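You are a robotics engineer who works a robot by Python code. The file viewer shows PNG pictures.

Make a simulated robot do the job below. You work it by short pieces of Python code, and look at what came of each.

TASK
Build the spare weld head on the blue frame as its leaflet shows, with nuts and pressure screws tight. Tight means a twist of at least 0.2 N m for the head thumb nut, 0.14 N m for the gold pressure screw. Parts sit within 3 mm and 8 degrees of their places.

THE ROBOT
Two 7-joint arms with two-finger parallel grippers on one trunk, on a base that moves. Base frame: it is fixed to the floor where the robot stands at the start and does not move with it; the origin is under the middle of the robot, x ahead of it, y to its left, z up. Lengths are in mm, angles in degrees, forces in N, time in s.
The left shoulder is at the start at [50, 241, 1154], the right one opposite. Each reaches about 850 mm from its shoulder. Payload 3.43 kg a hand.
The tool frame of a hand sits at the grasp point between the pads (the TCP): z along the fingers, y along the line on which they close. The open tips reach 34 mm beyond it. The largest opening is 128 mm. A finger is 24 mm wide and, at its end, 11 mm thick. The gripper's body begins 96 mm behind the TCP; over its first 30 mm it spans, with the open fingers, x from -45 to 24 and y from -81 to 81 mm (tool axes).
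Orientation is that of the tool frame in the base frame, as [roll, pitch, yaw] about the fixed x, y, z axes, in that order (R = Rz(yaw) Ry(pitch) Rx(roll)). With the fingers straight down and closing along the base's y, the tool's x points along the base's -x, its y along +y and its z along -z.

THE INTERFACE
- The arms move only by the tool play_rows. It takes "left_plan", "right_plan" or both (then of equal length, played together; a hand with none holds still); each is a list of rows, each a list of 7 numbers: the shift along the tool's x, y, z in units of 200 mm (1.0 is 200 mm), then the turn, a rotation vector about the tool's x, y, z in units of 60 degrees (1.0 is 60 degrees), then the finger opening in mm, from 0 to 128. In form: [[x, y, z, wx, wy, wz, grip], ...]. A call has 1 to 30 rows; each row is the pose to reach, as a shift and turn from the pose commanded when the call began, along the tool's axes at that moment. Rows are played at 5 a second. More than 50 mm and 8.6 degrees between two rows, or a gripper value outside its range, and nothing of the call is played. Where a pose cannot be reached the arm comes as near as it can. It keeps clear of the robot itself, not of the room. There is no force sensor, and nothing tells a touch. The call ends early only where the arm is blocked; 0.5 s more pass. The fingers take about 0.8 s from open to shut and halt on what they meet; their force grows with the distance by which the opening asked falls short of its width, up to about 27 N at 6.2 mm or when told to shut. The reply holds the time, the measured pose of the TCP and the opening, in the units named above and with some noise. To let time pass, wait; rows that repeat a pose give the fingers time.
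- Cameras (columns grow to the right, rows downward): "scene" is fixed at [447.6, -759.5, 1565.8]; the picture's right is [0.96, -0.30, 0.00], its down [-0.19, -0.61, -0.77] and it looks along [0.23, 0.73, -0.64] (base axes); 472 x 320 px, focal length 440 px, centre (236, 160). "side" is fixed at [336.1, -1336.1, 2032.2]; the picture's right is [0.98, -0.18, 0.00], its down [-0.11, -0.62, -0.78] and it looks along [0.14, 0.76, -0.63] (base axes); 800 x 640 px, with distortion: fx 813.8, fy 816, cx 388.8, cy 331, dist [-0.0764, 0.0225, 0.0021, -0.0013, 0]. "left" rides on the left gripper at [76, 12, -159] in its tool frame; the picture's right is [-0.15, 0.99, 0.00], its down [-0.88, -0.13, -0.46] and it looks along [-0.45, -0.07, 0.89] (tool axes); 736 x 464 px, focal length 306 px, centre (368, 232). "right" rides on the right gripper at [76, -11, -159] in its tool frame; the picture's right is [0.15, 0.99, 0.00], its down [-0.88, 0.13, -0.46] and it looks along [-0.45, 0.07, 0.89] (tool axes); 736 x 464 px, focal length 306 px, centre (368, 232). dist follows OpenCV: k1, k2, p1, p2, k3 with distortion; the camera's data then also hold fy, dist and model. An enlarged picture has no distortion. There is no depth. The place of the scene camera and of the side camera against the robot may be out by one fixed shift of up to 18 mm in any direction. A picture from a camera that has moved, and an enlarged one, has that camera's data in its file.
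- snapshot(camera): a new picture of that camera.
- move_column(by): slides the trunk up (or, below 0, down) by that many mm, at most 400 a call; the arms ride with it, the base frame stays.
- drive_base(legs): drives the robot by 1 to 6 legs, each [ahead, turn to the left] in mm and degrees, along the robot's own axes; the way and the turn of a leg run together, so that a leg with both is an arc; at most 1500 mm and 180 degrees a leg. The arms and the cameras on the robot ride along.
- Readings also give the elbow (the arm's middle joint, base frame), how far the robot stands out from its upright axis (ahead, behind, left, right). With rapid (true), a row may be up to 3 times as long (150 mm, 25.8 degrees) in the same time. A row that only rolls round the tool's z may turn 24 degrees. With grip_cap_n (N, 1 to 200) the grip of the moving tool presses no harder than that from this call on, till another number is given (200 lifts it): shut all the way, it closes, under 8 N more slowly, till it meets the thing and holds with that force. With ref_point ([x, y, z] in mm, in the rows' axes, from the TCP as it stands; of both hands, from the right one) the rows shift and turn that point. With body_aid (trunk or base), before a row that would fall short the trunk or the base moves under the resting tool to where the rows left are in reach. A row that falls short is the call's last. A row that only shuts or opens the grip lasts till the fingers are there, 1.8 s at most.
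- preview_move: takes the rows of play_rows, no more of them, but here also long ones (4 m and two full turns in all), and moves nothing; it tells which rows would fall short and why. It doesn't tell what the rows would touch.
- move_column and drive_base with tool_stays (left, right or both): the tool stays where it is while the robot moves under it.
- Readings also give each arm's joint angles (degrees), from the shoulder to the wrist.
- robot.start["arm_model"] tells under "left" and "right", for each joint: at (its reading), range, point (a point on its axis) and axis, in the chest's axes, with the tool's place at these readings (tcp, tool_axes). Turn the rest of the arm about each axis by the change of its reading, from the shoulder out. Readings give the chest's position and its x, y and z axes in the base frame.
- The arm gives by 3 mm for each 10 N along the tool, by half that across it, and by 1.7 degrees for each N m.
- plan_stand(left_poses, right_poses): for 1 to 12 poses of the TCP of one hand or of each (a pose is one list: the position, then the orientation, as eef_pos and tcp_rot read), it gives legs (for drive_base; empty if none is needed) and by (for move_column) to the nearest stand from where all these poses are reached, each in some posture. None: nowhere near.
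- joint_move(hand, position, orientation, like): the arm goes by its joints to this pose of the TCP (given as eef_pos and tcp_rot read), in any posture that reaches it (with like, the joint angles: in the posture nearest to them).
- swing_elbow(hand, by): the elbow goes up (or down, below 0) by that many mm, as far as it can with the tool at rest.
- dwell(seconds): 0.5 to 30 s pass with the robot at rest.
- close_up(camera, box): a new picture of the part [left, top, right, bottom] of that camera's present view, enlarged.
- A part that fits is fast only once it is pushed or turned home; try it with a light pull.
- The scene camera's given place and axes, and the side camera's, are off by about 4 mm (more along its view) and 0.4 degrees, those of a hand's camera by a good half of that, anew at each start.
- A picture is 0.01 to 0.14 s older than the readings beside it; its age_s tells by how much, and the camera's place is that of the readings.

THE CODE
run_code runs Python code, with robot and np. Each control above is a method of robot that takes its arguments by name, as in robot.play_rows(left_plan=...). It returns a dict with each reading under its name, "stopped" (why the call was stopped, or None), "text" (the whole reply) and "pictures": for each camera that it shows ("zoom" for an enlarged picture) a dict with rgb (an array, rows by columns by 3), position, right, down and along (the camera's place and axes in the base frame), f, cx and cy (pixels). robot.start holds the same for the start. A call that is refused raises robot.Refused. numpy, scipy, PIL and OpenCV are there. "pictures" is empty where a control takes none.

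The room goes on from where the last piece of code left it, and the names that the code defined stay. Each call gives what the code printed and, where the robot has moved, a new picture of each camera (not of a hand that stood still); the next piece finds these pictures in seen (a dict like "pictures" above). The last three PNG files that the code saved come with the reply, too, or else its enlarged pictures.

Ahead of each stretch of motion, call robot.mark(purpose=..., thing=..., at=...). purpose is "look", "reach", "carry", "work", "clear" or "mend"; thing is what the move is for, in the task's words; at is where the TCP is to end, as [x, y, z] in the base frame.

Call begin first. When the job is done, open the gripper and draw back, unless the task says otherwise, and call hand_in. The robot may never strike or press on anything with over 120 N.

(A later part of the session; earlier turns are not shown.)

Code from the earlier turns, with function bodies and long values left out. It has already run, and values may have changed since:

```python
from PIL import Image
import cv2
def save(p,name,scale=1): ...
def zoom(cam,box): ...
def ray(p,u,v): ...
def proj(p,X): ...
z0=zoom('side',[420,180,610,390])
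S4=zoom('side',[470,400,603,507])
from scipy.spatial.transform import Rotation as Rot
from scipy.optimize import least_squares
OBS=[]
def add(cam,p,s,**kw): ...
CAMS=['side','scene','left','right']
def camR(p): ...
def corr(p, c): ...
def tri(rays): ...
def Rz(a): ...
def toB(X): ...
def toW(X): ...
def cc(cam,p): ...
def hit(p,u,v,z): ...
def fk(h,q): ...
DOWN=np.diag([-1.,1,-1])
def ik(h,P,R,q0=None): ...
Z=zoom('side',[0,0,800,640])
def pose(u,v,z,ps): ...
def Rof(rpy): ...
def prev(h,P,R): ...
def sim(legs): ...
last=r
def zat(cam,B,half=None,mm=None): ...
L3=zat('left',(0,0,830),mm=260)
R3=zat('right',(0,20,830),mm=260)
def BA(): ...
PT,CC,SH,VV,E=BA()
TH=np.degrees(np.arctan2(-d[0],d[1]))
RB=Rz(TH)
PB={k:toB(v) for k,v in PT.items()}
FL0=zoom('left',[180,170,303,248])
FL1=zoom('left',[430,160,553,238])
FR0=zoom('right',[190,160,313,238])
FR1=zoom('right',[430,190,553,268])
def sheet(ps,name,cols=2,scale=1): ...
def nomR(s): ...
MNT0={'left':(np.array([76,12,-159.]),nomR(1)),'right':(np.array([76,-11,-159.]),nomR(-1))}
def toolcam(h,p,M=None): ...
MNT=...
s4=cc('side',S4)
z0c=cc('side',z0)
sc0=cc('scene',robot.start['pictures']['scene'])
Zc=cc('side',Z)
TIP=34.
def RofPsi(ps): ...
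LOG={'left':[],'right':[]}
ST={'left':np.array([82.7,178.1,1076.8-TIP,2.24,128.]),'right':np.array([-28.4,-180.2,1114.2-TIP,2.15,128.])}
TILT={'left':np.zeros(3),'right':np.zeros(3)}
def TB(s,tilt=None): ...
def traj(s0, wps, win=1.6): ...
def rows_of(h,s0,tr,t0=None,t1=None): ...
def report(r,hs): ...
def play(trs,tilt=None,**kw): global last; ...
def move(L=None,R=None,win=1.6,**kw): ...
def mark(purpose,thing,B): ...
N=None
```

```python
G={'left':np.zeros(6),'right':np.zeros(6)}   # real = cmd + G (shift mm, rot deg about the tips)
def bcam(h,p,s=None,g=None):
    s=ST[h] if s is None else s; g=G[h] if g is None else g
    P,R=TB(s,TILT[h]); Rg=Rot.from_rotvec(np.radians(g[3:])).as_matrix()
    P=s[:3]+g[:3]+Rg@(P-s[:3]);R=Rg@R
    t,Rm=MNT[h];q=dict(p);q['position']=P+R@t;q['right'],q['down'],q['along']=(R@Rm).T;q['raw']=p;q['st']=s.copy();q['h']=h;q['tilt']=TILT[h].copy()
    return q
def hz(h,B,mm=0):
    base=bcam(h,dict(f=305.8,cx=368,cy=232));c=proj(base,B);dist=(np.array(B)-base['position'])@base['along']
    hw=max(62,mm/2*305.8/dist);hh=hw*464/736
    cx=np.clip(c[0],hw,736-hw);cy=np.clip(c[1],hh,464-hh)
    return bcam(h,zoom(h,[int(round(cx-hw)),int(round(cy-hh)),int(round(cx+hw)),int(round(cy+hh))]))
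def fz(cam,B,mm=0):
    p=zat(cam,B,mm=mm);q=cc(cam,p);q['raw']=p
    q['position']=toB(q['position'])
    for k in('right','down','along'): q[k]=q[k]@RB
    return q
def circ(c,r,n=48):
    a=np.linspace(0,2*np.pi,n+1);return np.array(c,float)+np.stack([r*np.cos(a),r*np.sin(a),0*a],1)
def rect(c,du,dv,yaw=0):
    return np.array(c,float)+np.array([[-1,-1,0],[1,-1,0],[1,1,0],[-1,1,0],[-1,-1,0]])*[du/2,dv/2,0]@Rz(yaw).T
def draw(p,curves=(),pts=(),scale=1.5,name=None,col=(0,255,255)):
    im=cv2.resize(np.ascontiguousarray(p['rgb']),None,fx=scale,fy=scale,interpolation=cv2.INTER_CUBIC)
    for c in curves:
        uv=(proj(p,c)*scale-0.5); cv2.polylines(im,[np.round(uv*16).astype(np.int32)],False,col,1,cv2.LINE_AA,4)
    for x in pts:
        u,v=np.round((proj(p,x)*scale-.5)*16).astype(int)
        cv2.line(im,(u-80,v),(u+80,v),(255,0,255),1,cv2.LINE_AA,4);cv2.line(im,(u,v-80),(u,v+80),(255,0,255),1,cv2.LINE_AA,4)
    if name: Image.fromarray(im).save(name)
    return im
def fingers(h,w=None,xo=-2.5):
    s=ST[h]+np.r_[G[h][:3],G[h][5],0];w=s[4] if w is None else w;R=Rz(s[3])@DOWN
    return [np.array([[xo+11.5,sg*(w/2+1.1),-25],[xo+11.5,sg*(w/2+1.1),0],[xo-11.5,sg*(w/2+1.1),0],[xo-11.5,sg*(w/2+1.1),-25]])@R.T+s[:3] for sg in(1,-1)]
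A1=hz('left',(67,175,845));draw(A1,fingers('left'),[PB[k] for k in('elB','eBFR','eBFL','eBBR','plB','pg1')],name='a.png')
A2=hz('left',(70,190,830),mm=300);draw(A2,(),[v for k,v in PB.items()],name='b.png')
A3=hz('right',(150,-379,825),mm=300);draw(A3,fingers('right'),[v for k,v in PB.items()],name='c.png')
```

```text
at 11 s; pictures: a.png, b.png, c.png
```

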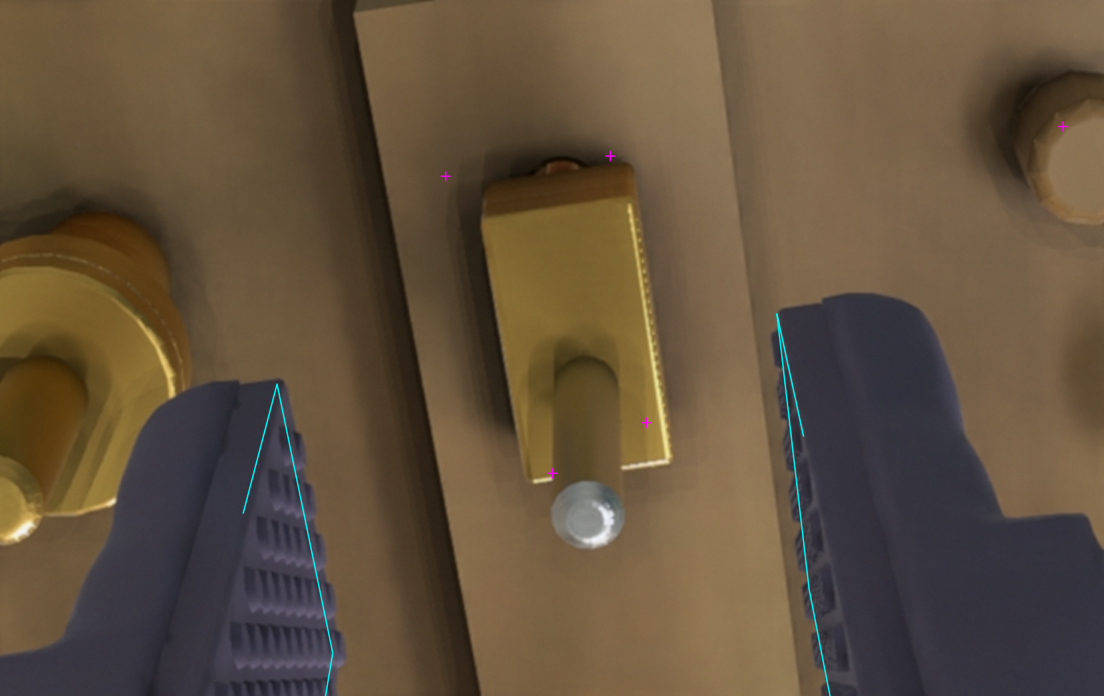

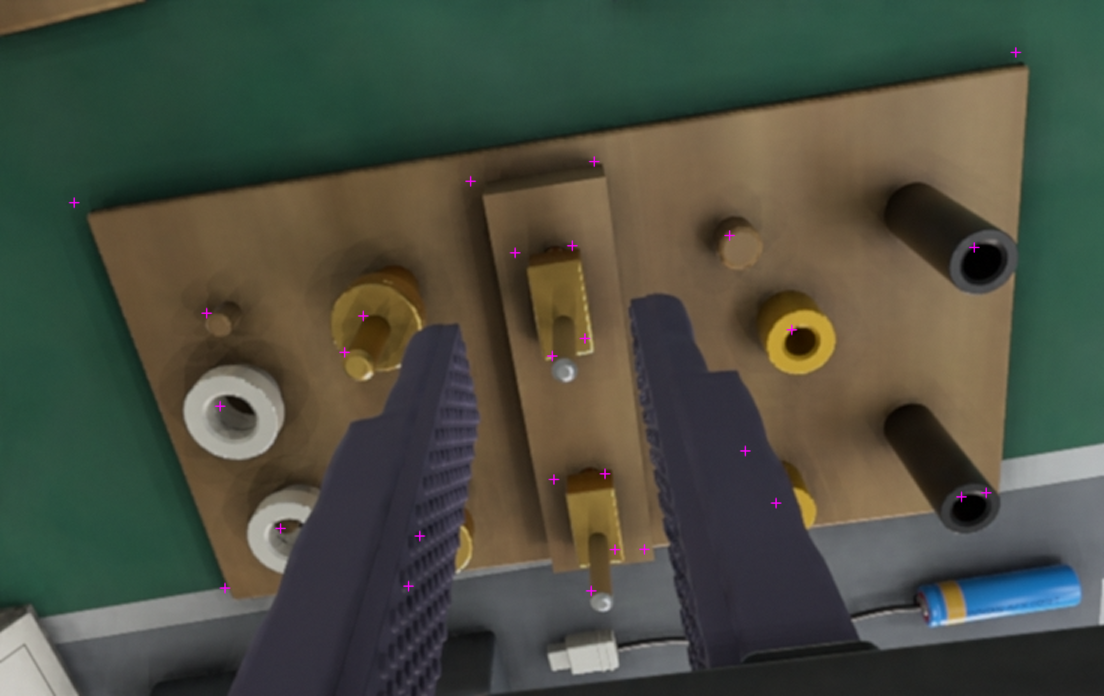

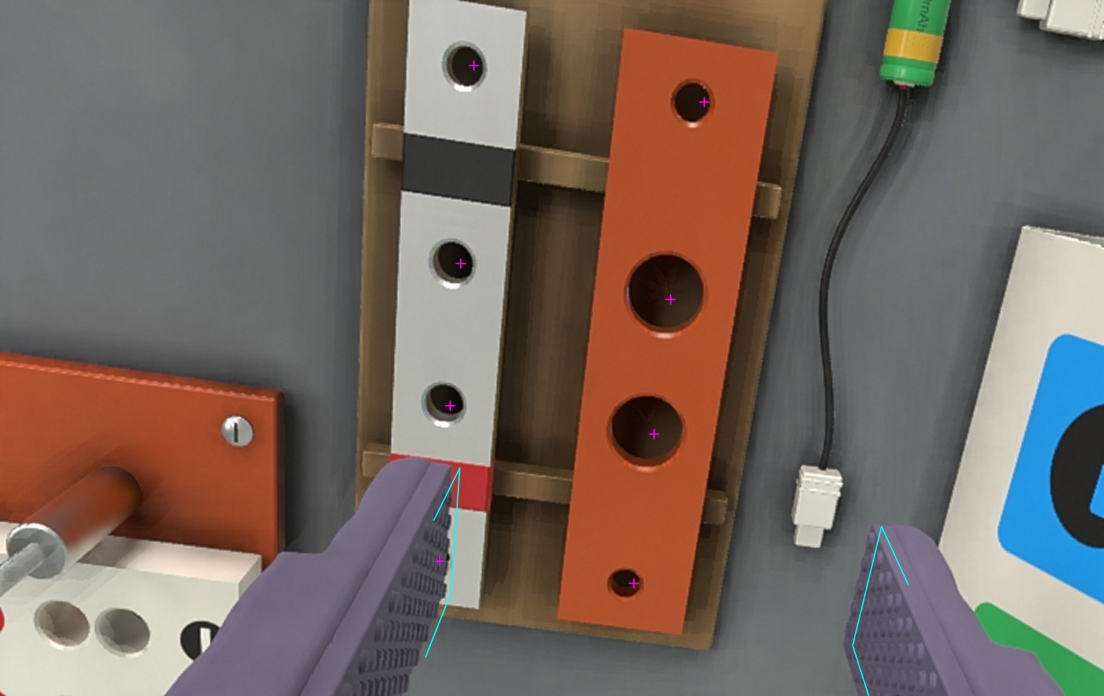

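```python
def addh(p,s,**kw):
    for k,(u,v) in kw.items(): OBS.append((k,p['h'],p['raw'],u/s,v/s))
    VST[(p['h'],)+tuple(np.round(p['raw']['position'],1))]=(p['st'],p['tilt'])
VST={}
VST[('left',)+tuple(np.round(L3['position'],1))]=(np.array([82.7,178.1,1076.8-TIP,2.24,128.]),np.zeros(3))
VST[('right',)+tuple(np.round(R3['position'],1))]=(np.array([-28.4,-180.2,1114.2-TIP,2.15,128.]),np.zeros(3))
OBS=[o for o in OBS if not(o[0] in('t2FL','rtA','rc3','riBR','kc2') and o[1]=='side') and o[0]!='rtA']
addh(A1,1.5,elB=(588,516),eBBR=(481,217),eBFR=(636,196),eBFL=(672,463),eBBL=(529,483))
addh(A2,1.5,t1BR=(89,213),t1FR=(1028,67),riBR=(484,196),riFR=(606,177),pg3=(219,322),buB=(231,415),plB=(359,367),pg1=(741,247),spB=(801,341),slB=(982,261),slA=(970,509),elA=(601,602),eABR=(567,493),eAFR=(614,487),eAFL=(623,560))
addh(A3,1.5,b1=(465,66),b2=(453,263),b3=(444,404),p1=(692,103),p2=(665,294),p3=(646,432),p4=(625,584))
# finger obs: hand,pic,u,v,side,near,opening
FO=[('left',FL0,543,208,-1,1,128),('left',FL0,598,385,-1,-1,128),('left',FL1,194,110,1,1,128),('left',FL1,195,298,1,-1,128),
    ('right',FR0,452,96,-1,1,128),('right',FR0,455,293,-1,-1,128),('right',FR1,198,83,1,1,128),('right',FR1,144,261,1,-1,128),
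    ('left',A1,281/1.5,379/1.5,-1,1,35.8),('left',A1,778/1.5,311/1.5,1,1,35.8),('right',A3,451/1.5,465/1.5,-1,1,70),('right',A3,873/1.5,525/1.5,1,1,70)]
rv2m=lambda a: Rot.from_rotvec(np.radians(a)).as_matrix()
def BA2(xo_sig=1.5):
    global PB,MNT,G,CC,SH,FG
    vkey=lambda o:(o[1],)+tuple(np.round(o[2]['position'],1))
    names=sorted({o[0] for o in OBS if len({vkey(q) for q in OBS if q[0]==o[0]})>1})
    ob=[o for o in OBS if o[0] in names]
    views=sorted({vkey(o) for o in ob}); nv=len(views)
    X0=toB(np.array([tri([(o[2]['position'],ray(o[2],o[3],o[4])) for o in ob if o[0]==n]) for n in names]))
    idx=np.array([names.index(o[0]) for o in ob]); vi=np.array([views.index(vkey(o)) for o in ob])
    vp={vkey(o):o[2] for o in ob}; vc=np.array([CAMS.index(v[0]) for v in views])
    Rv=np.array([RB.T@camR(vp[v]) for v in views]);Pv=np.array([toB(vp[v]['position']) for v in views])
    Rm=np.array([np.eye(3),np.eye(3),MNT0['left'][1],MNT0['right'][1]]);tm=np.array([np.zeros(3),np.zeros(3),MNT0['left'][0],MNT0['right'][0]])
    Rt=Rv@Rm[vc].transpose(0,2,1);Pt=Pv-np.einsum('nij,nj->ni',Rt,tm[vc])
    fs=np.array([o[2]['f'] for o in ob]);uv=np.array([[o[3]-o[2]['cx'],o[4]-o[2]['cy']] for o in ob])
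    vs=np.array([[.01]*3+[.001]*3 if v[0] in('side','scene') else [.9]*3+[.1]*3 for v in views])
    cv=[i for i,v in enumerate(views) if v in VST]
    cP=np.array([TB(*VST[views[i]])[0] for i in cv]);cR=np.array([TB(*VST[views[i]])[1] for i in cv])
    fi=np.array([CAMS.index(f[0]) for f in FO]);ff=np.array([f[1]['f'] for f in FO]);fuv=np.array([[f[2]-f[1]['cx'],f[3]-f[1]['cy']] for f in FO]);fa=np.array([f[4:] for f in FO],float)
    n0=24+3+12+3
    def un(x): return x[:24].reshape(4,6),x[24:27],x[27:39].reshape(2,6),x[39:42],x[n0:n0+6*nv].reshape(-1,6),x[n0+6*nv:].reshape(-1,3)
    def res(x):
        C,sh,g,fg,V,X=un(x)
        tc=tm+np.einsum('nij,nj->ni',Rm,C[:,:3]);Rc=Rm@rv2m(C[:,3:])
        P1=Pt+V[:,:3]+(vc<2)[:,None]*(sh@RB);R1=rv2m(V[:,3:])@Rt
        P=P1+np.einsum('nij,nj->ni',R1,tc[vc]);R=R1@Rc[vc]
        d=np.einsum('nji,nj->ni',R[vi],X[idx]-P[vi])
        e=(fs[:,None]*d[:,:2]/d[:,2:]-uv)/0.8
        gi=g[vc[cv]-2];Rg=rv2m(gi[:,3:]);c0=np.array([0,0,900.])
        ep=(P1[cv]-(c0+gi[:,:3]+np.einsum('nij,nj->ni',Rg,cP-c0)))/.4
        er=np.degrees(Rot.from_matrix(R1[cv]@(Rg@cR).transpose(0,2,1)).as_rotvec())/.08
        F=np.stack([fg[0]+fa[:,1]*(11.5+fg[1]),fa[:,0]*(fa[:,2]/2+1+fg[2]),34+0*ff],1)
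        d=np.einsum('nji,nj->ni',Rc[fi],F-tc[fi]);ef=(ff[:,None]*d[:,:2]/d[:,2:]-fuv)/1.5
        sig=np.array([[3,3,5,.3,.3,.3]]*2+[[2,2,2.5,.2,.2,.2]]*2)
        return np.concatenate([e.ravel(),ef.ravel(),ep.ravel(),er.ravel(),(C/sig).ravel(),sh/9,(V/vs).ravel(),(g/[2,2,2,.2,.2,.2]).ravel(),fg/[xo_sig,1,1]])
    s=least_squares(res,np.concatenate([np.zeros(n0+6*nv),X0.ravel()]),loss='soft_l1',f_scale=2,x_scale='jac',max_nfev=40)
    r=res(s.x);e=r[:2*len(ob)].reshape(-1,2)*.8
    C,sh,g,fg,V,X=un(s.x)
    PB=dict(zip(names,X));CC=C;SH=sh;FG=fg
    MNT={h:(MNT0[h][0]+MNT0[h][1]@C[i][:3],MNT0[h][1]@rv2m(C[i][3:])) for h,i in(('left',2),('right',3))}
    print('C',C,'sh',sh,'g',g,'finger',fg,'rms',np.sqrt(np.mean(e**2)),sep='\n');print('mounts',MNT['left'][0],MNT['right'][0])
    k=2*len(ob);print('finger res',r[k:k+2*len(FO)]*1.5);k+=2*len(FO)
    print('track',(r[k:k+3*len(cv)]*.4).reshape(-1,3).round(2).tolist(),(r[k+3*len(cv):k+6*len(cv)]*.08).reshape(-1,3).round(2).tolist())
    print([(o[0],o[1],ee.round(1)) for o,ee in zip(ob,e) if np.abs(ee).max()>2.2])
    return g
g=BA2()
for k,v in PB.items(): print(k,v.round(1),end='; ')
```

```text
C
[[-0.16 -2.22 -0.47 -0.04 -0.2  -0.04]
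 [-0.16  0.97  1.24 -0.28  0.01 -0.2 ]
 [-0.13 -2.   -3.86 -0.04  0.06 -0.04]
 [ 1.37 -1.46  2.1   0.07  0.21  0.11]]
sh
[-1.61 10.12  6.73]
g
[[-0.56 -0.89  0.76 -0.04 -0.1   0.04]
 [-0.94  0.89  0.79  0.11  0.05 -0.06]]
finger
[-0.64  0.03  0.09]
rms
0.5440909136250525
mounts [  79.52   12.39 -161.53] [  76.54   -9.69 -156.47]
finger res [-0.58  0.36 -0.61 -1.44 -0.7  -1.62 -0.32  0.48  1.37  0.02 -0.99 -0.29  0.96 -1.42 -0.93  1.    1.12  1.81  1.01  0.72 -0.04  0.62  0.44  0.03]
track [[-0.12, 0.14, 0.23], [0.09, -0.17, -0.2], [0.13, -0.11, -0.19], [-0.17, 0.14, 0.23]] [[-0.01, 0.04, -0.01], [0.02, -0.04, 0.01], [-0.03, 0.01, 0.03], [0.09, 0.02, -0.04]]
[('eBFR', 'left', array([-0.1,  2.9])), ('eBFL', 'left', array([0.5, 2.6]))]
PL [ -2.2  67.3 935.3]; PR [ -2.1 -64.6 935.7]; b1 [ 121.5 -310.6  826. ]; b2 [ 121.5 -357.5  826.1]; b3 [ 121.6 -395.4  826. ]; b4 [ 121.  -442.8  826.5]; buA [161.8 236.8 823.6]; buB [165.7 193.3 823.4]; capA [ -55.1 -148.5  814.3]; capB [  98.5 -234.5  814.5]; eABR [ 74.2 230.2 834.4]; eAFL [ 61.1 256.7 834.8]; eAFR [ 59.7 230.8 834.7]; eBBL [ 72.  187.9 836. ]; eBBR [ 71.1 162.1 835.8]; eBFL [ 58.4 188.8 834.9]; eBFR [ 57.2 163.1 835.1]; elA [ 67.7 247.4 865.9]; elB [ 64.9 179.5 866. ]; kBL [-28.1  -8.8 813. ]; kBR [-28.2 -36.3 813.1]; kFL [-39.8  -8.7 812.9]; kFR [-39.9 -36.2 812.9]; kc1 [ -31.5 -178.5  810.8]; kc2 [ -28.  -146.2  809. ]; kc3 [  -4.  -148.8  810. ]; ktA [ -26.5 -177.3  832.8]; ktB [ -12.5 -178.9  833.6]; lugK [ -17.3 -159.6  810.8]; lugR [ 170.3 -206.7  810.7]; nutA [  -4.7 -214.6  821.2]; nutB [ 116.6 -173.1  821. ]; p1 [ 178.3 -310.5  825.6]; p2 [ 178.2 -357.4  826. ]; p3 [ 178.3 -395.4  825.7]; p4 [ 178.3 -442.2  825.5]; pfA [115.4 237.6 840.3]; pfB [112.6 169.6 840.2]; pg1 [ 14.6 173.4 817.3]; pg2 [ 17.2 240.8 817.1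]; pg3 [161.8 167.2 817.9]; plA [115.4 237.6 864.5]; plB [112.6 169.8 864.5]; qBL [  6.3  31.3 833.7]; qBR [  6.7 -27.7 833.9]; qFL [-10.9  31.  834.4]; qFR [-10.6 -28.4 833.3]; rBL [-28.1  39.6 812.9]; rBR [-28.2  11.4 813.4]; rFL [-39.8  39.6 812.9]; rFR [-40.1  11.4 813.2]; rc1 [ 160.2 -220.   811.5]; rc2 [ 183.9 -216.5  810.6]; riBR [ 79.6 144.7 824.9]; riFL [ 52.5 265.6 824.1]; riFR [ 47.5 146.1 822.8]; rtB [ 174.6 -186.8  832. ]; sBL [ 27.9  94.5 814. ]; sBR [ 27.9 -91.4 814.5]; sFL [-32.2  94.4 814.2]; sFR [-32.  -91.6 814.6]; scA [  59.2 -155.8  845.9]; scB [  58.1 -223.5  846.3]; shL [ -2.1  67.2 848.3]; shR [ -2.1 -64.6 848.4]; slA [-32.8 243.4 855.9]; slB [-35.4 175.3 856. ]; spA [ 10.6 256.7 823.8]; spB [  1.5 201.3 823.8]; t1BL [196.4 266.3 805.8]; t1BR [192.9 132.8 803.8]; t1FL [-60.  278.2 804.9]; t1FR [-66.3 143.  804.7]; t2BL [ 189.3 -123.4  805. ]; t2BR [ 188.3 -258.7  803.7]; t2FL [ -69.4 -120.7  805.3]; t2FR [ -71.1 -255.7  804.5]; wBL [ 14.   40.  832.9]; wBR [ 14.2 -36.2 834.2]; wFL [-18.2  39.2 834.2]; wFR [-18.1 -36.6 833.7];
at 11 s; pictures: none, as the robot has not moved
```

```python
GG={'left':g[0].copy(),'right':g[1].copy()}
def gat(h,P):
    gg=GG[h];return np.r_[gg[:3]+np.cross(np.radians(gg[3:]),np.array(P[:3])-[0,0,900]),gg[3:]]
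def C(h,u,v,z,ps=None,grip=None,*rest):
    "waypoint for a real fingertip place"
    d=gat(h,(u,v,z));return (u-d[0],v-d[1],z-d[2],None if ps is None else ps-d[5],grip)+rest
def upd():
    for h in G: G[h]=gat(h,ST[h])
def real(h): return ST[h][:4]+np.r_[G[h][:3],G[h][5]]
_f=fingers
def fingers(h,w=None): return _f(h,w,xo=-0.5)
FC=np.array([-2.1,1.35])
mark('reach','first electrode',(64.7,175.5,830))
move(L=[C('left',64.7,175.5,855,87.7,25,20),C('left',64.7,175.5,830,87.7,25,14)])
def grip(h,w,cap=None,n=1):
    tr=np.array([np.r_[ST[h][:4],w]]*n)
    return play({h:tr},**({} if cap is None else {'grip_cap_n':cap}))
grip('left',0,15);upd()
def el_model(c,yaw,ztop):
    R=Rz(yaw);pin=np.r_[c,0]+R@[0,4,0]
    return [rect([c[0],c[1],ztop],14,26,yaw),circ([pin[0],pin[1],ztop+30.5],2.5),circ([pin[0],pin[1],ztop],2.5)]
A=hz('left',(65,175,840));draw(A,fingers('left',last['left_gripper_width'])+el_model((64.7,175.5),-2.3,835.5),name='a.png')
B=fz('side',(65,175,840));draw(B,fingers('left',last['left_gripper_width'])+el_model((64.7,175.5),-2.3,835.5),name='b.png')
```

```text
left cmd [ 65.3 176.4 829.3  87.7  25. ] err [ 0.9 -1.1 -0.2] [-0.01 -0.2   0.09] w 25.2 j [ 86  46 -96 105  85 -82 145]
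t 11.9 stopped None chest [-375.6  -44.4 1155.1]
left cmd [ 65.3 176.4 829.3  87.7   0. ] err [ 0.9 -1.2 -0.2] [-0.01 -0.2   0.09] w 13.3 j [ 86  46 -96 105  85 -82 145]
t 13.3 stopped None chest [-375.6  -44.4 1155.1]
at 13 s; pictures: scene, left, side, a.png, b.png
```

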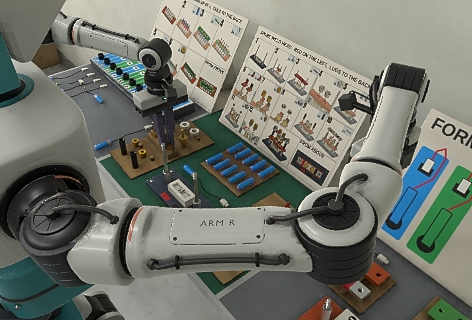

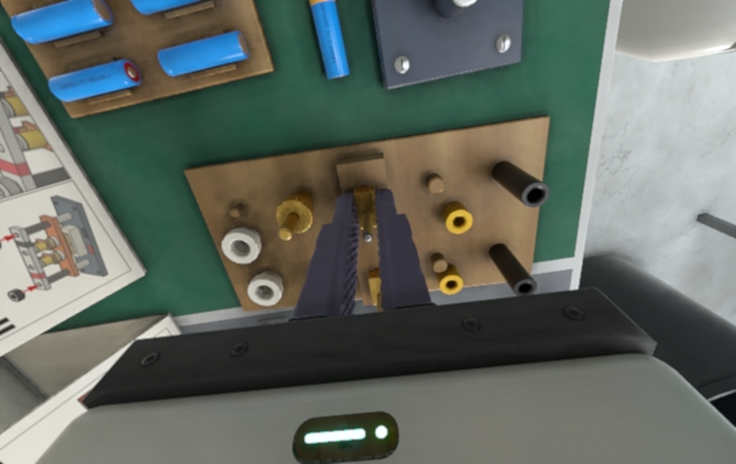

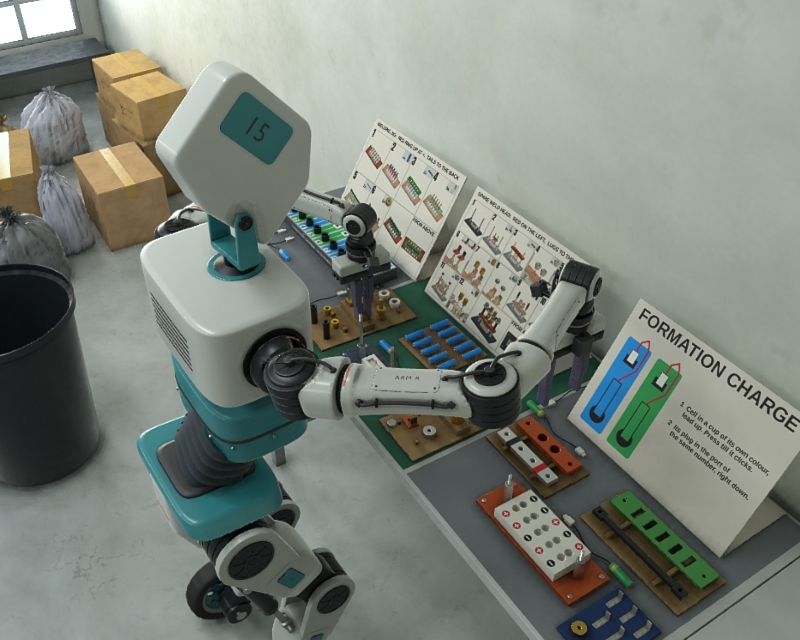

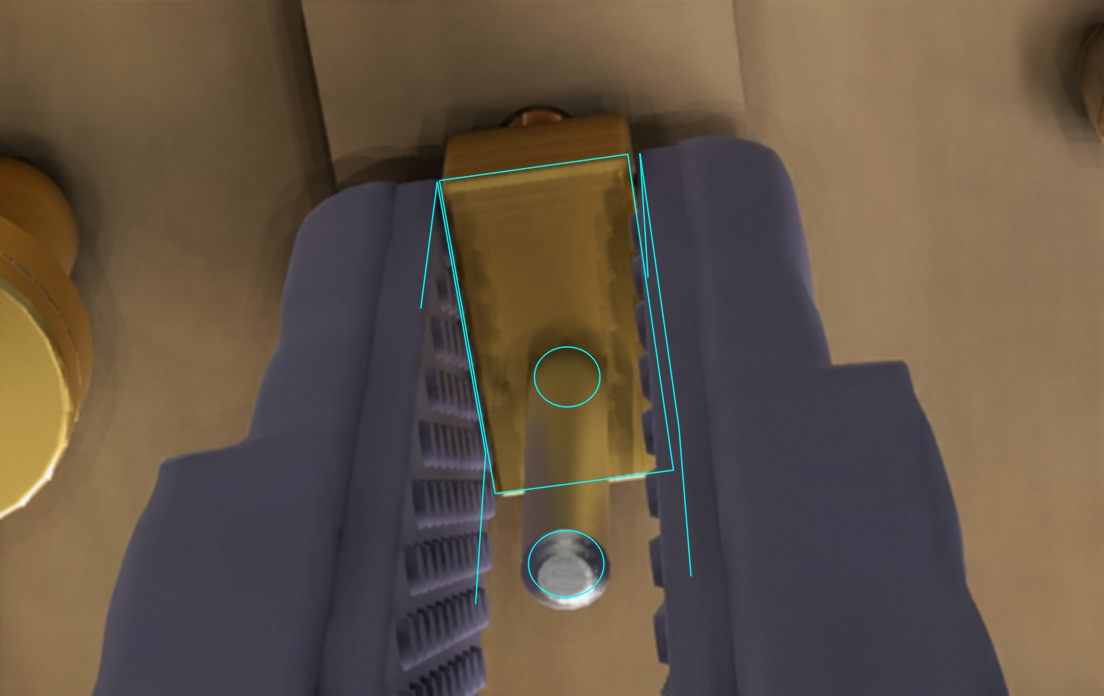

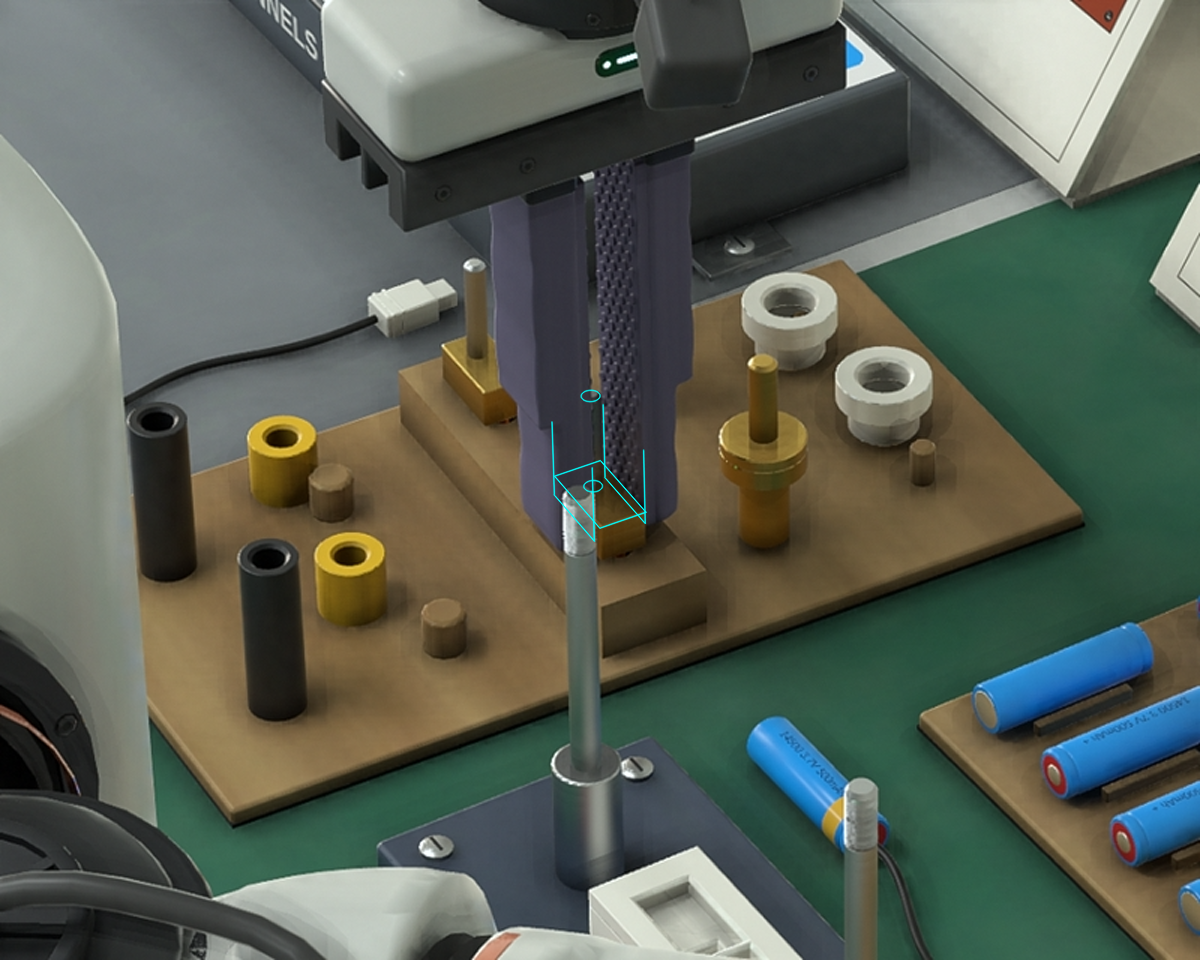

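```python
mark('carry','first electrode into the right pocket',(FC[0],FC[1]-15,834))
move(L=[(N,N,862,N,0,14),C('left',62,150,876,50,0,30),C('left',45,60,878,-30,0,30),C('left',FC[0],FC[1]-15,866,-90,0,30)]);upd()
def frame_model():
    c=FC
    return [rect([c[0],c[1],833.7],32.4,76.2),rect([c[0],c[1]+15.4,833.7],17.2,28.6),rect([c[0],c[1]-15.4,833.7],17.2,28.6),rect([c[0]-32,c[1]+24.1,813],11.8,28.1),rect([c[0]-32,c[1]-24.1,813],11.8,28.1),
            circ([c[0],c[1]+66,935.5],3.2),circ([c[0],c[1]-66,935.5],3.2),circ([c[0],c[1]+66,848.3],9),circ([c[0],c[1]-66,848.3],9)]
s=real('left')
A=hz('left',(FC[0],-10,845),mm=110);draw(A,frame_model()+el_model(s[:2],180,s[2]+5.5),name='a.png')
B=fz('side',(0,-10,850));draw(B,frame_model()+el_model(s[:2],180,s[2]+5.5),name='b.png')
```

```text
left cmd [ -1.6 -12.7 865.2 -90.    0. ] err [-1.2 -1.   1. ] [ 0.   -0.3   0.19] w 13.3 j [ 90  18 -93 107  88 -87  -2]
t 18.9 stopped None chest [-375.5  -44.5 1155.4]
at 19 s; pictures: scene, left, side, a.png, b.png
```

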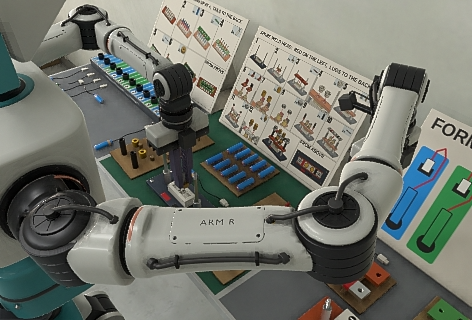

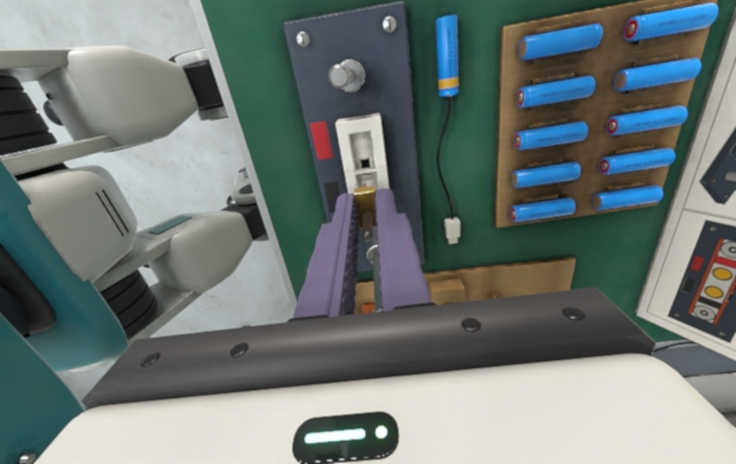

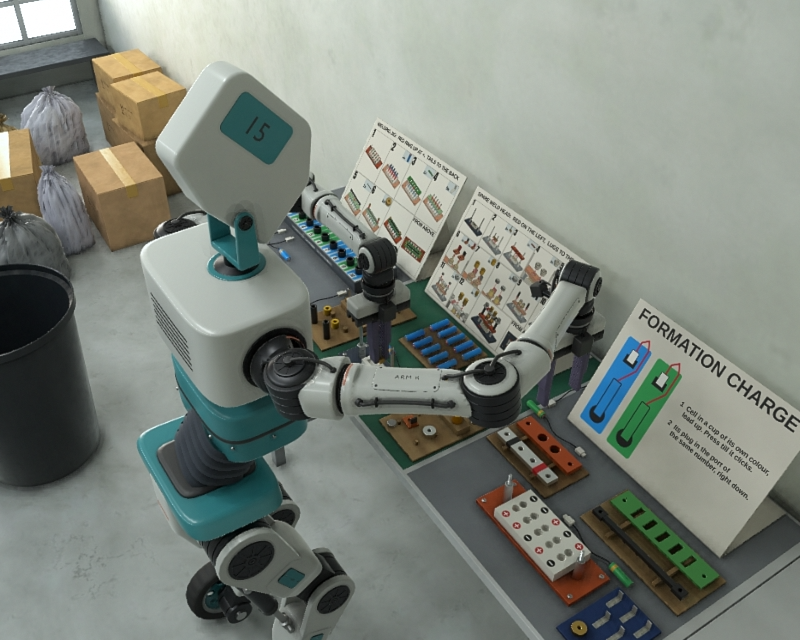

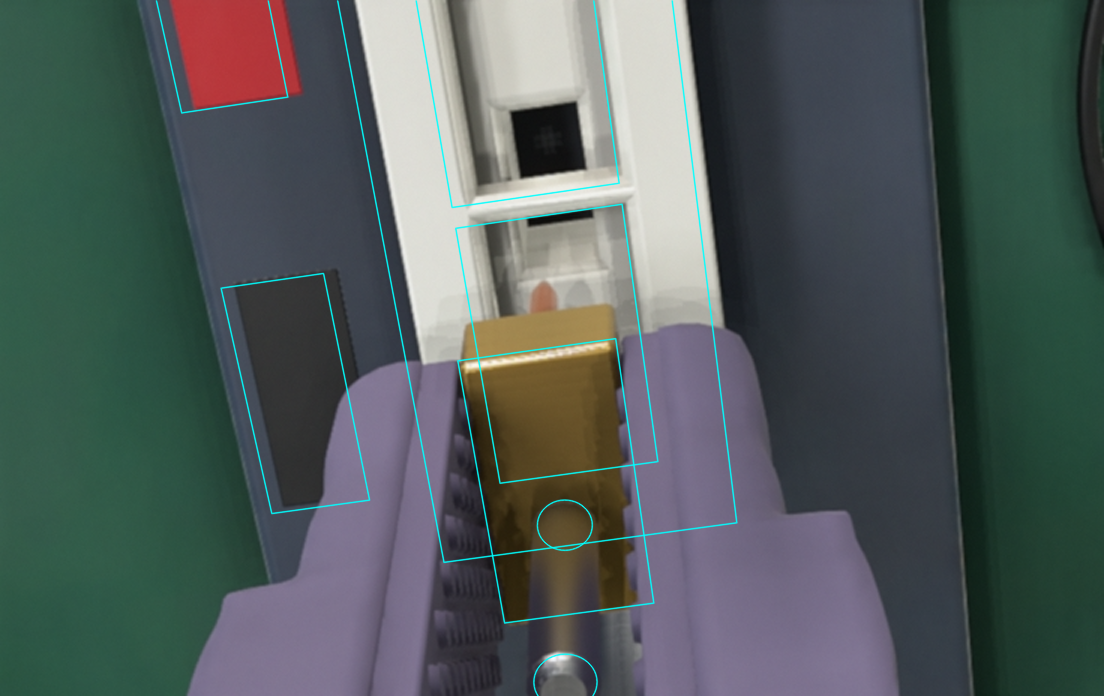

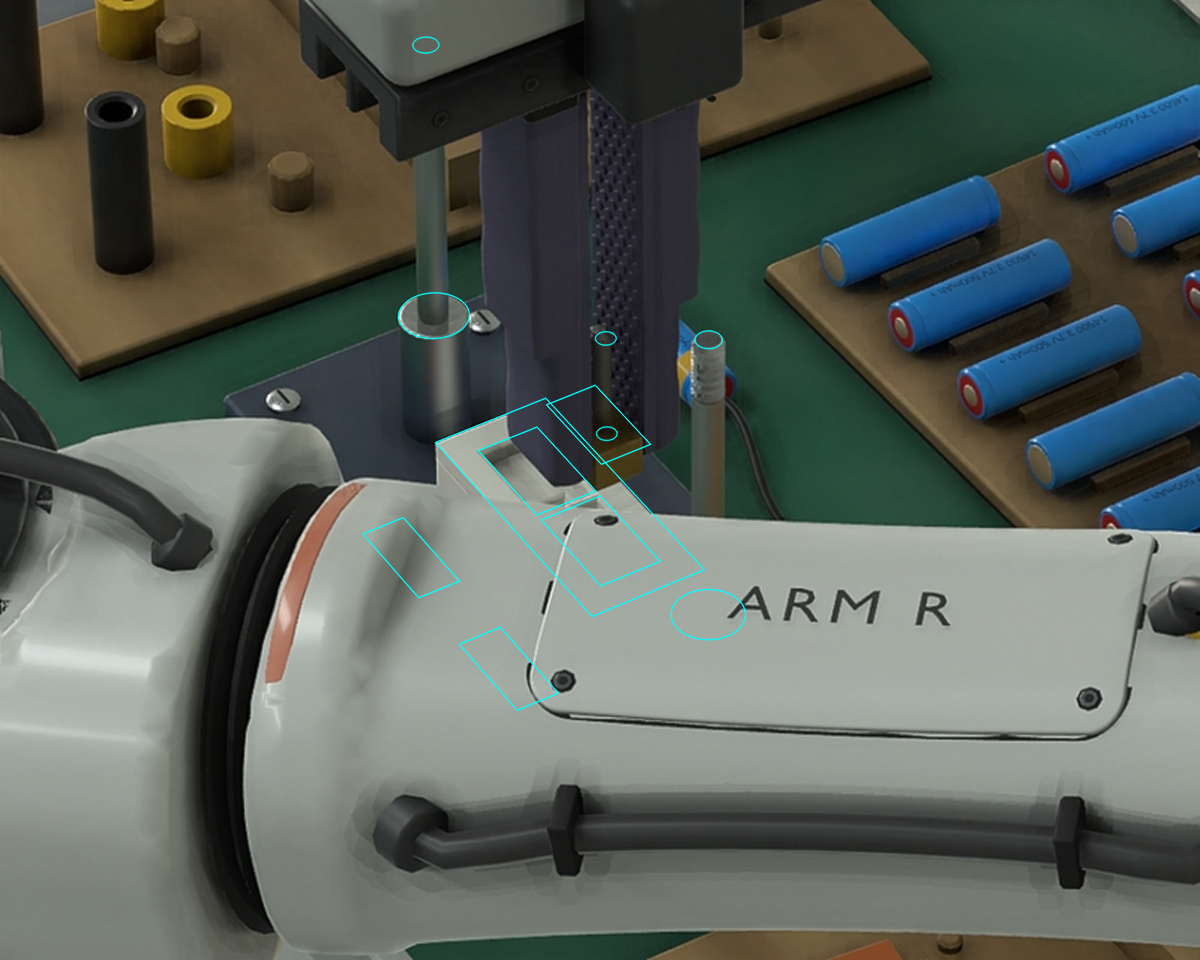

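```python
A2=hz('left',(FC[0],45,830),mm=230);draw(A2,(),[v for k,v in PB.items()],name='b.png')
A3=hz('left',(FC[0],-15,875),mm=0);draw(A3,el_model(s[:2],180,s[2]+5.5),name='c.png')
```

```text
at 19 s; pictures: b.png, c.png
```

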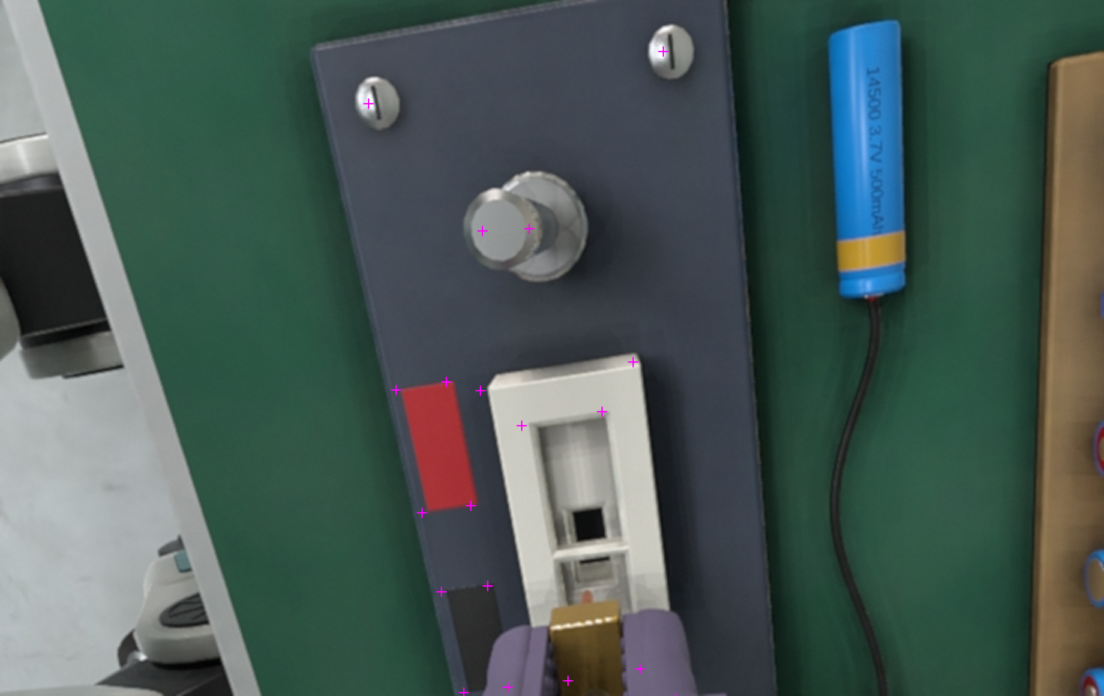

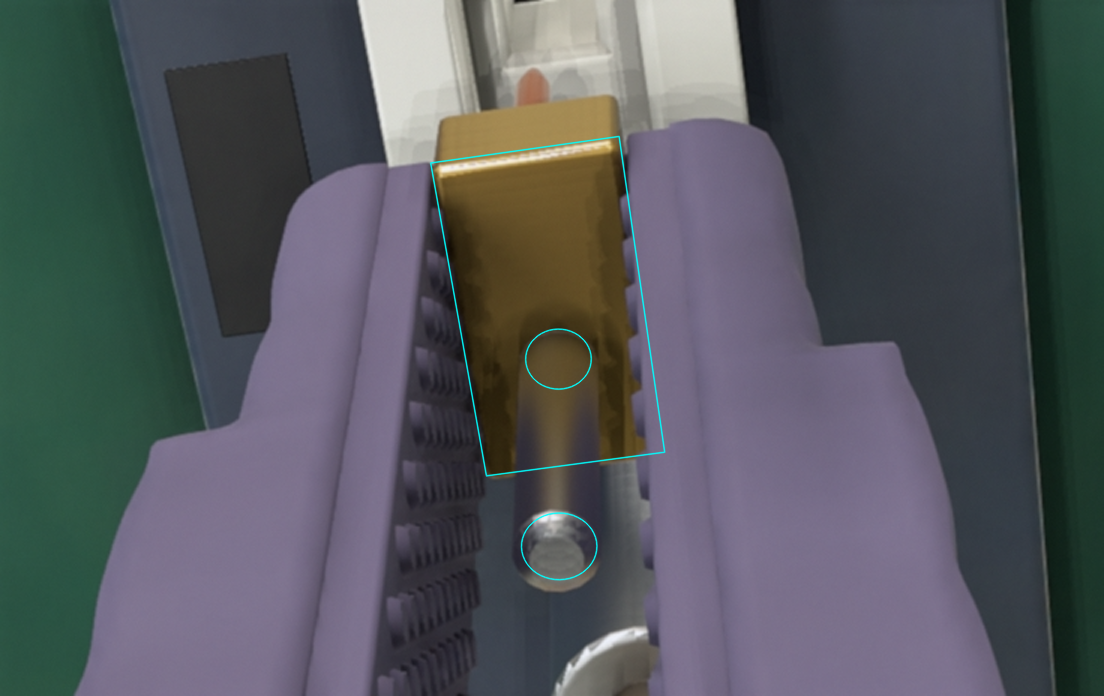

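```python
addh(A2,1.5,sFL=(378,103),sBL=(671,51),PL=(500,229),shL=(537,226),rFL=(401,389),rBL=(454,381),rBR=(477,505),rFR=(428,512),wFL=(487,391),wBL=(641,362),qFL=(529,425),qBL=(609,411))
addh(A3,1.5,kFL=(165,71),kBL=(288,53),kFR=(222,336))
g=BA2();GG={'left':g[0].copy(),'right':g[1].copy()}
for k in('PL','PR','shL','shR','sFL','sBL','sFR','sBR','qFL','qBL','qFR','qBR','wFL','wBL','rFL','rBR','kFL','kBR','elA','eAFL','eAFR','eABR'): print(k,PB[k].round(1),end='; ')
FC=((PB['PL']+PB['PR']+PB['shL']+PB['shR'])/4)[:2];print(FC)
def reg(h,obs,sig=(1.5,1.5,.7,.1,.1,.15)):
    "obs: (pic,scale,X,u,v); refit this view's offset G"
    g0=gat(h,ST[h])
    def res(g):
        e=[(proj(bcam(h,p['raw'],g=g),X)*sc-[u,v])/1.2 for p,sc,X,u,v in obs]
        return np.r_[np.ravel(e),(g-g0)/sig]
    s=least_squares(res,g0,loss='soft_l1',f_scale=2);G[h]=s.x
    print('G',s.x,'(model',g0,') rms px',np.sqrt(np.mean(s.fun[:-6]**2))*1.2,'real',real(h));return s.x
def ob(p,sc=1.5,**kw): return [(p,sc,PB[k],u,v) for k,(u,v) in kw.items()]
reg('left',ob(A2,sFL=(378,103),sBL=(671,51),PL=(500,229),shL=(537,226),rFL=(401,389),rBL=(454,381),rBR=(477,505),rFR=(428,512),wFL=(487,391),wBL=(641,362),qFL=(529,425),qBL=(609,411))+ob(A3,kFL=(165,71),kBL=(288,53),kFR=(222,336)))
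```

```text
C
[[ 0.14 -2.16 -0.53 -0.03 -0.24 -0.02]
 [-0.35  0.94  1.27 -0.28 -0.03 -0.18]
 [-0.47 -1.87 -3.63 -0.02  0.14 -0.07]
 [ 1.24 -1.35  2.29  0.09  0.24  0.12]]
sh
[-0.54  9.82  6.65]
g
[[-0.92 -0.83  1.22 -0.06 -0.09  0.  ]
 [-0.73  0.9   0.86  0.13  0.05 -0.05]]
finger
[-0.69  0.02  0.04]
rms
0.5406691322133667
mounts [  79.35   12.02 -161.39] [  76.35   -9.8  -156.35]
finger res [-0.42 -0.01 -0.65 -1.7  -0.2  -1.33 -0.04  0.69  1.45  0.01 -0.99 -0.31  0.94 -1.38 -0.94  0.98  1.94  1.58  1.31  0.78  0.11  0.64  0.38  0.03]
track [[0.16, 0.08, 0.11], [-0.83, 0.14, 0.25], [0.44, -0.26, -0.32], [0.14, -0.17, -0.18], [-0.17, 0.21, 0.21]] [[-0.02, 0.03, -0.01], [0.02, -0.02, 0.07], [0.02, -0.06, 0.02], [-0.04, 0.01, 0.03], [0.09, 0.02, -0.04]]
[('eBFR', 'left', array([-0. ,  2.9])), ('eBFL', 'left', array([0.5, 2.5]))]
PL [ -1.9  67.2 935.3]; PR [ -1.8 -64.6 935.7]; shL [ -1.9  67.4 848.3]; shR [ -1.9 -64.6 848.4]; sFL [-32.   94.4 814.2]; sBL [ 28.   94.5 814. ]; sFR [-31.8 -91.6 814.6]; sBR [ 28.1 -91.4 814.4]; qFL [-10.7  31.  834.4]; qBL [  6.4  31.2 833.7]; qFR [-10.4 -28.4 833.3]; qBR [  6.9 -27.7 833.9]; wFL [-18.1  39.  834.5]; wBL [ 14.2  39.9 833. ]; rFL [-39.7  39.6 812.9]; rBR [-28.   11.4 813.4]; kFL [-39.6  -8.6 812.9]; kBR [-28.  -36.3 813. ]; elA [ 67.8 247.4 866. ]; eAFL [ 61.2 256.8 834.9]; eAFR [ 59.8 230.9 834.8]; eABR [ 74.3 230.3 834.4]; [-1.88  1.37]
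G [-1.7  -0.71  1.45 -0.04 -0.12  0.1 ] (model [-0.87 -0.87  1.23 -0.06 -0.09  0.  ] ) rms px 0.46161974423710045 real [ -3.31 -13.44 866.68 -89.94]
at 19 s; pictures: none, as the robot has not moved
```

```python
def Cl(h,u,v,z,ps=None,grip=None,*rest):
    "waypoint for a real place, using the locally measured offset"
    d=G[h];return (u-d[0],v-d[1],z-d[2],None if ps is None else ps-d[5],grip)+rest
tg=(FC[0]+0.15,FC[1]-15.1+0.3)
move(L=[Cl('left',*tg,857,-90,0,10),Cl('left',*tg,835,-90,0,7)])
def el_model(c,yaw,ztop):
    R=Rz(yaw);pin=np.r_[c,0]+R@[0,4,0]
    return [rect([c[0],c[1],ztop],14,26,yaw),circ([pin[0],pin[1],ztop+30.5],2.2),circ([pin[0],pin[1],ztop],3)]
def frame_model():
    c=FC
    return [rect([c[0],c[1],833.7],32.4,76.2),rect([c[0],c[1]+15.4,833.7],17.2,28.6),rect([c[0],c[1]-15.4,833.7],17.2,28.6),rect([c[0]-31.9,c[1]+24,813],11.8,28.1),rect([c[0]-31.9,c[1]-24,813],11.8,28.1),
            circ([c[0],c[1]+66,935.5],3.2),circ([c[0],c[1]-66,935.5],3.2)]+[circ([c[0]+a,c[1]+b,813.3],4.4) for a in(-30,30) for b in(-93,93)]
s=real('left')
A=hz('left',(FC[0],-5,845),mm=100);draw(A,frame_model()+el_model(s[:2]+[-.15,-.3],180,s[2]+5.5),name='a.png')
B=fz('scene',(0,-10,850));draw(B,(),scale=2,name='b.png')
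```

```text
left cmd [ -0.  -12.7 833.6 -90.1   0. ] err [-0.7  0.   0.8] [-0.1  -0.2   0.25] w 13.3 j [ 86  17 -96 106  85 -84  -3]
t 20.5 stopped None chest [-375.7  -44.5 1155.4]
at 20 s; pictures: scene, left, side, a.png, b.png
```

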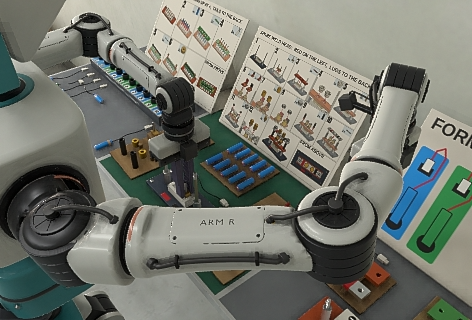

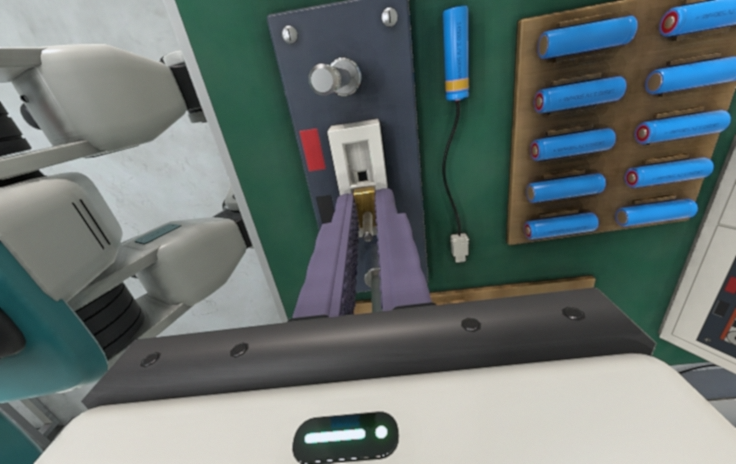

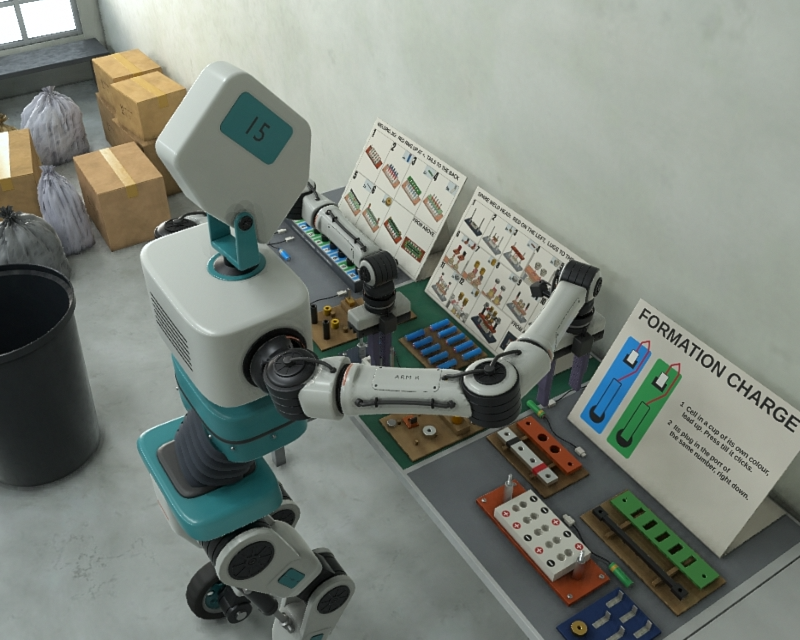

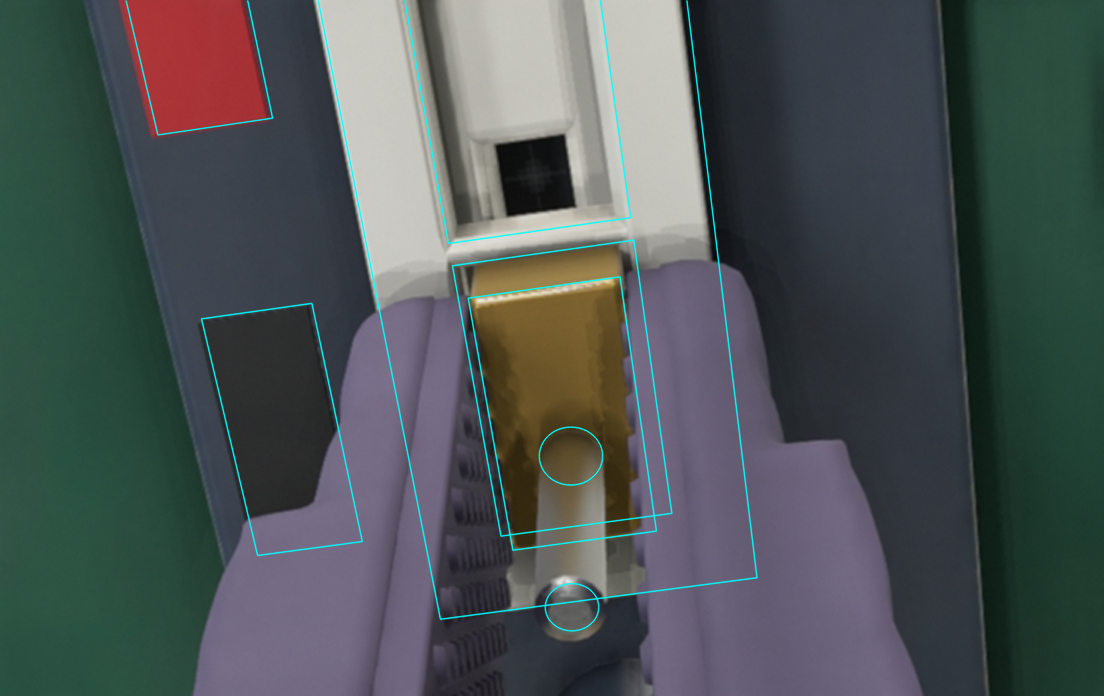

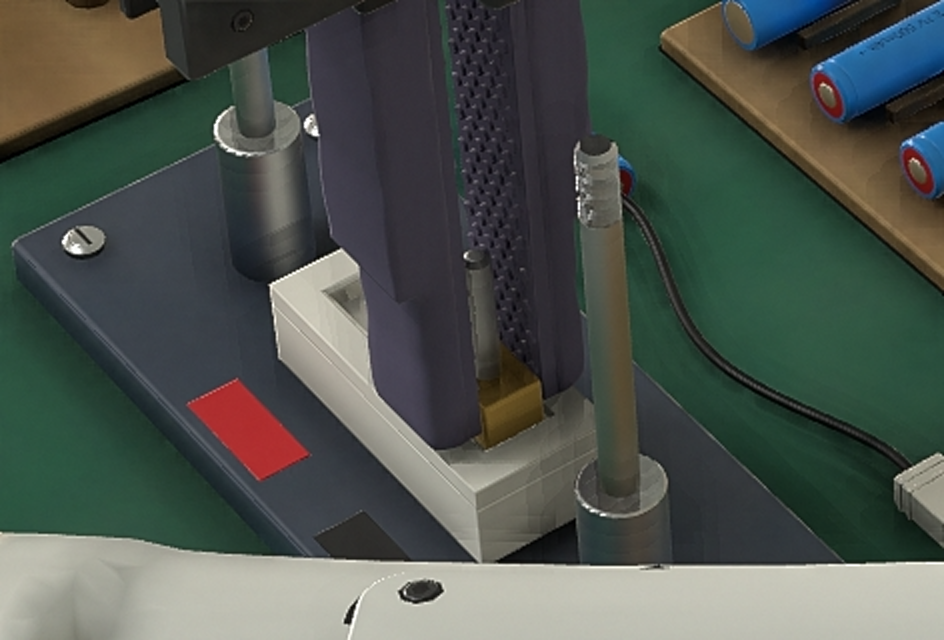

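```python
mark('clear','first electrode',(FC[0],-14,880))
grip('left',24)
mark('reach','second electrode',(67.6,243.4,830))
move(L=[(N,N,878,N,24,22),C('left',45,50,890,-91,24,40),C('left',67.9,225,888,-92.4,24,40),C('left',67.9,243.4,868,-92.4,24,25),C('left',67.9,243.4,830,-92.4,24,16)])
grip('left',0,15);upd()
s=real('left')
A=hz('left',(67,243,840),mm=100);draw(A,el_model(s[:2],-2.4,s[2]+5.5),[PB[k] for k in PB],name='a.png')
B=fz('scene',(0,-10,850));draw(B,frame_model()[1:3]+el_model((FC[0],FC[1]-15),180,841),scale=2,name='b.png')
```

```text
left cmd [ -0.  -12.7 833.6 -90.1  24. ] err [0.8 0.7 0.1] [-0.1  -0.2   0.25] w 24.1 j [ 86  18 -96 106  85 -84  -3]
t 21.3 stopped None chest [-375.6  -44.4 1155.4]
left cmd [ 68.7 244.3 828.9 -92.4  24. ] err [ 0.1 -0.2  0.9] [0.01 0.2  0.06] w 24.1 j [ 86  54 -94 103  86 -83 -46]
t 24.5 stopped None chest [-374.3  -44.4 1150.4]
left cmd [ 68.7 244.3 828.9 -92.4   0. ] err [ 0.1 -1.   1.5] [0.01 0.2  0.06] w 13.1 j [ 86  55 -94 103  86 -83 -46]
t 25.8 stopped None chest [-374.3  -44.4 1150.3]
at 26 s; pictures: scene, left, side, a.png, b.png
```

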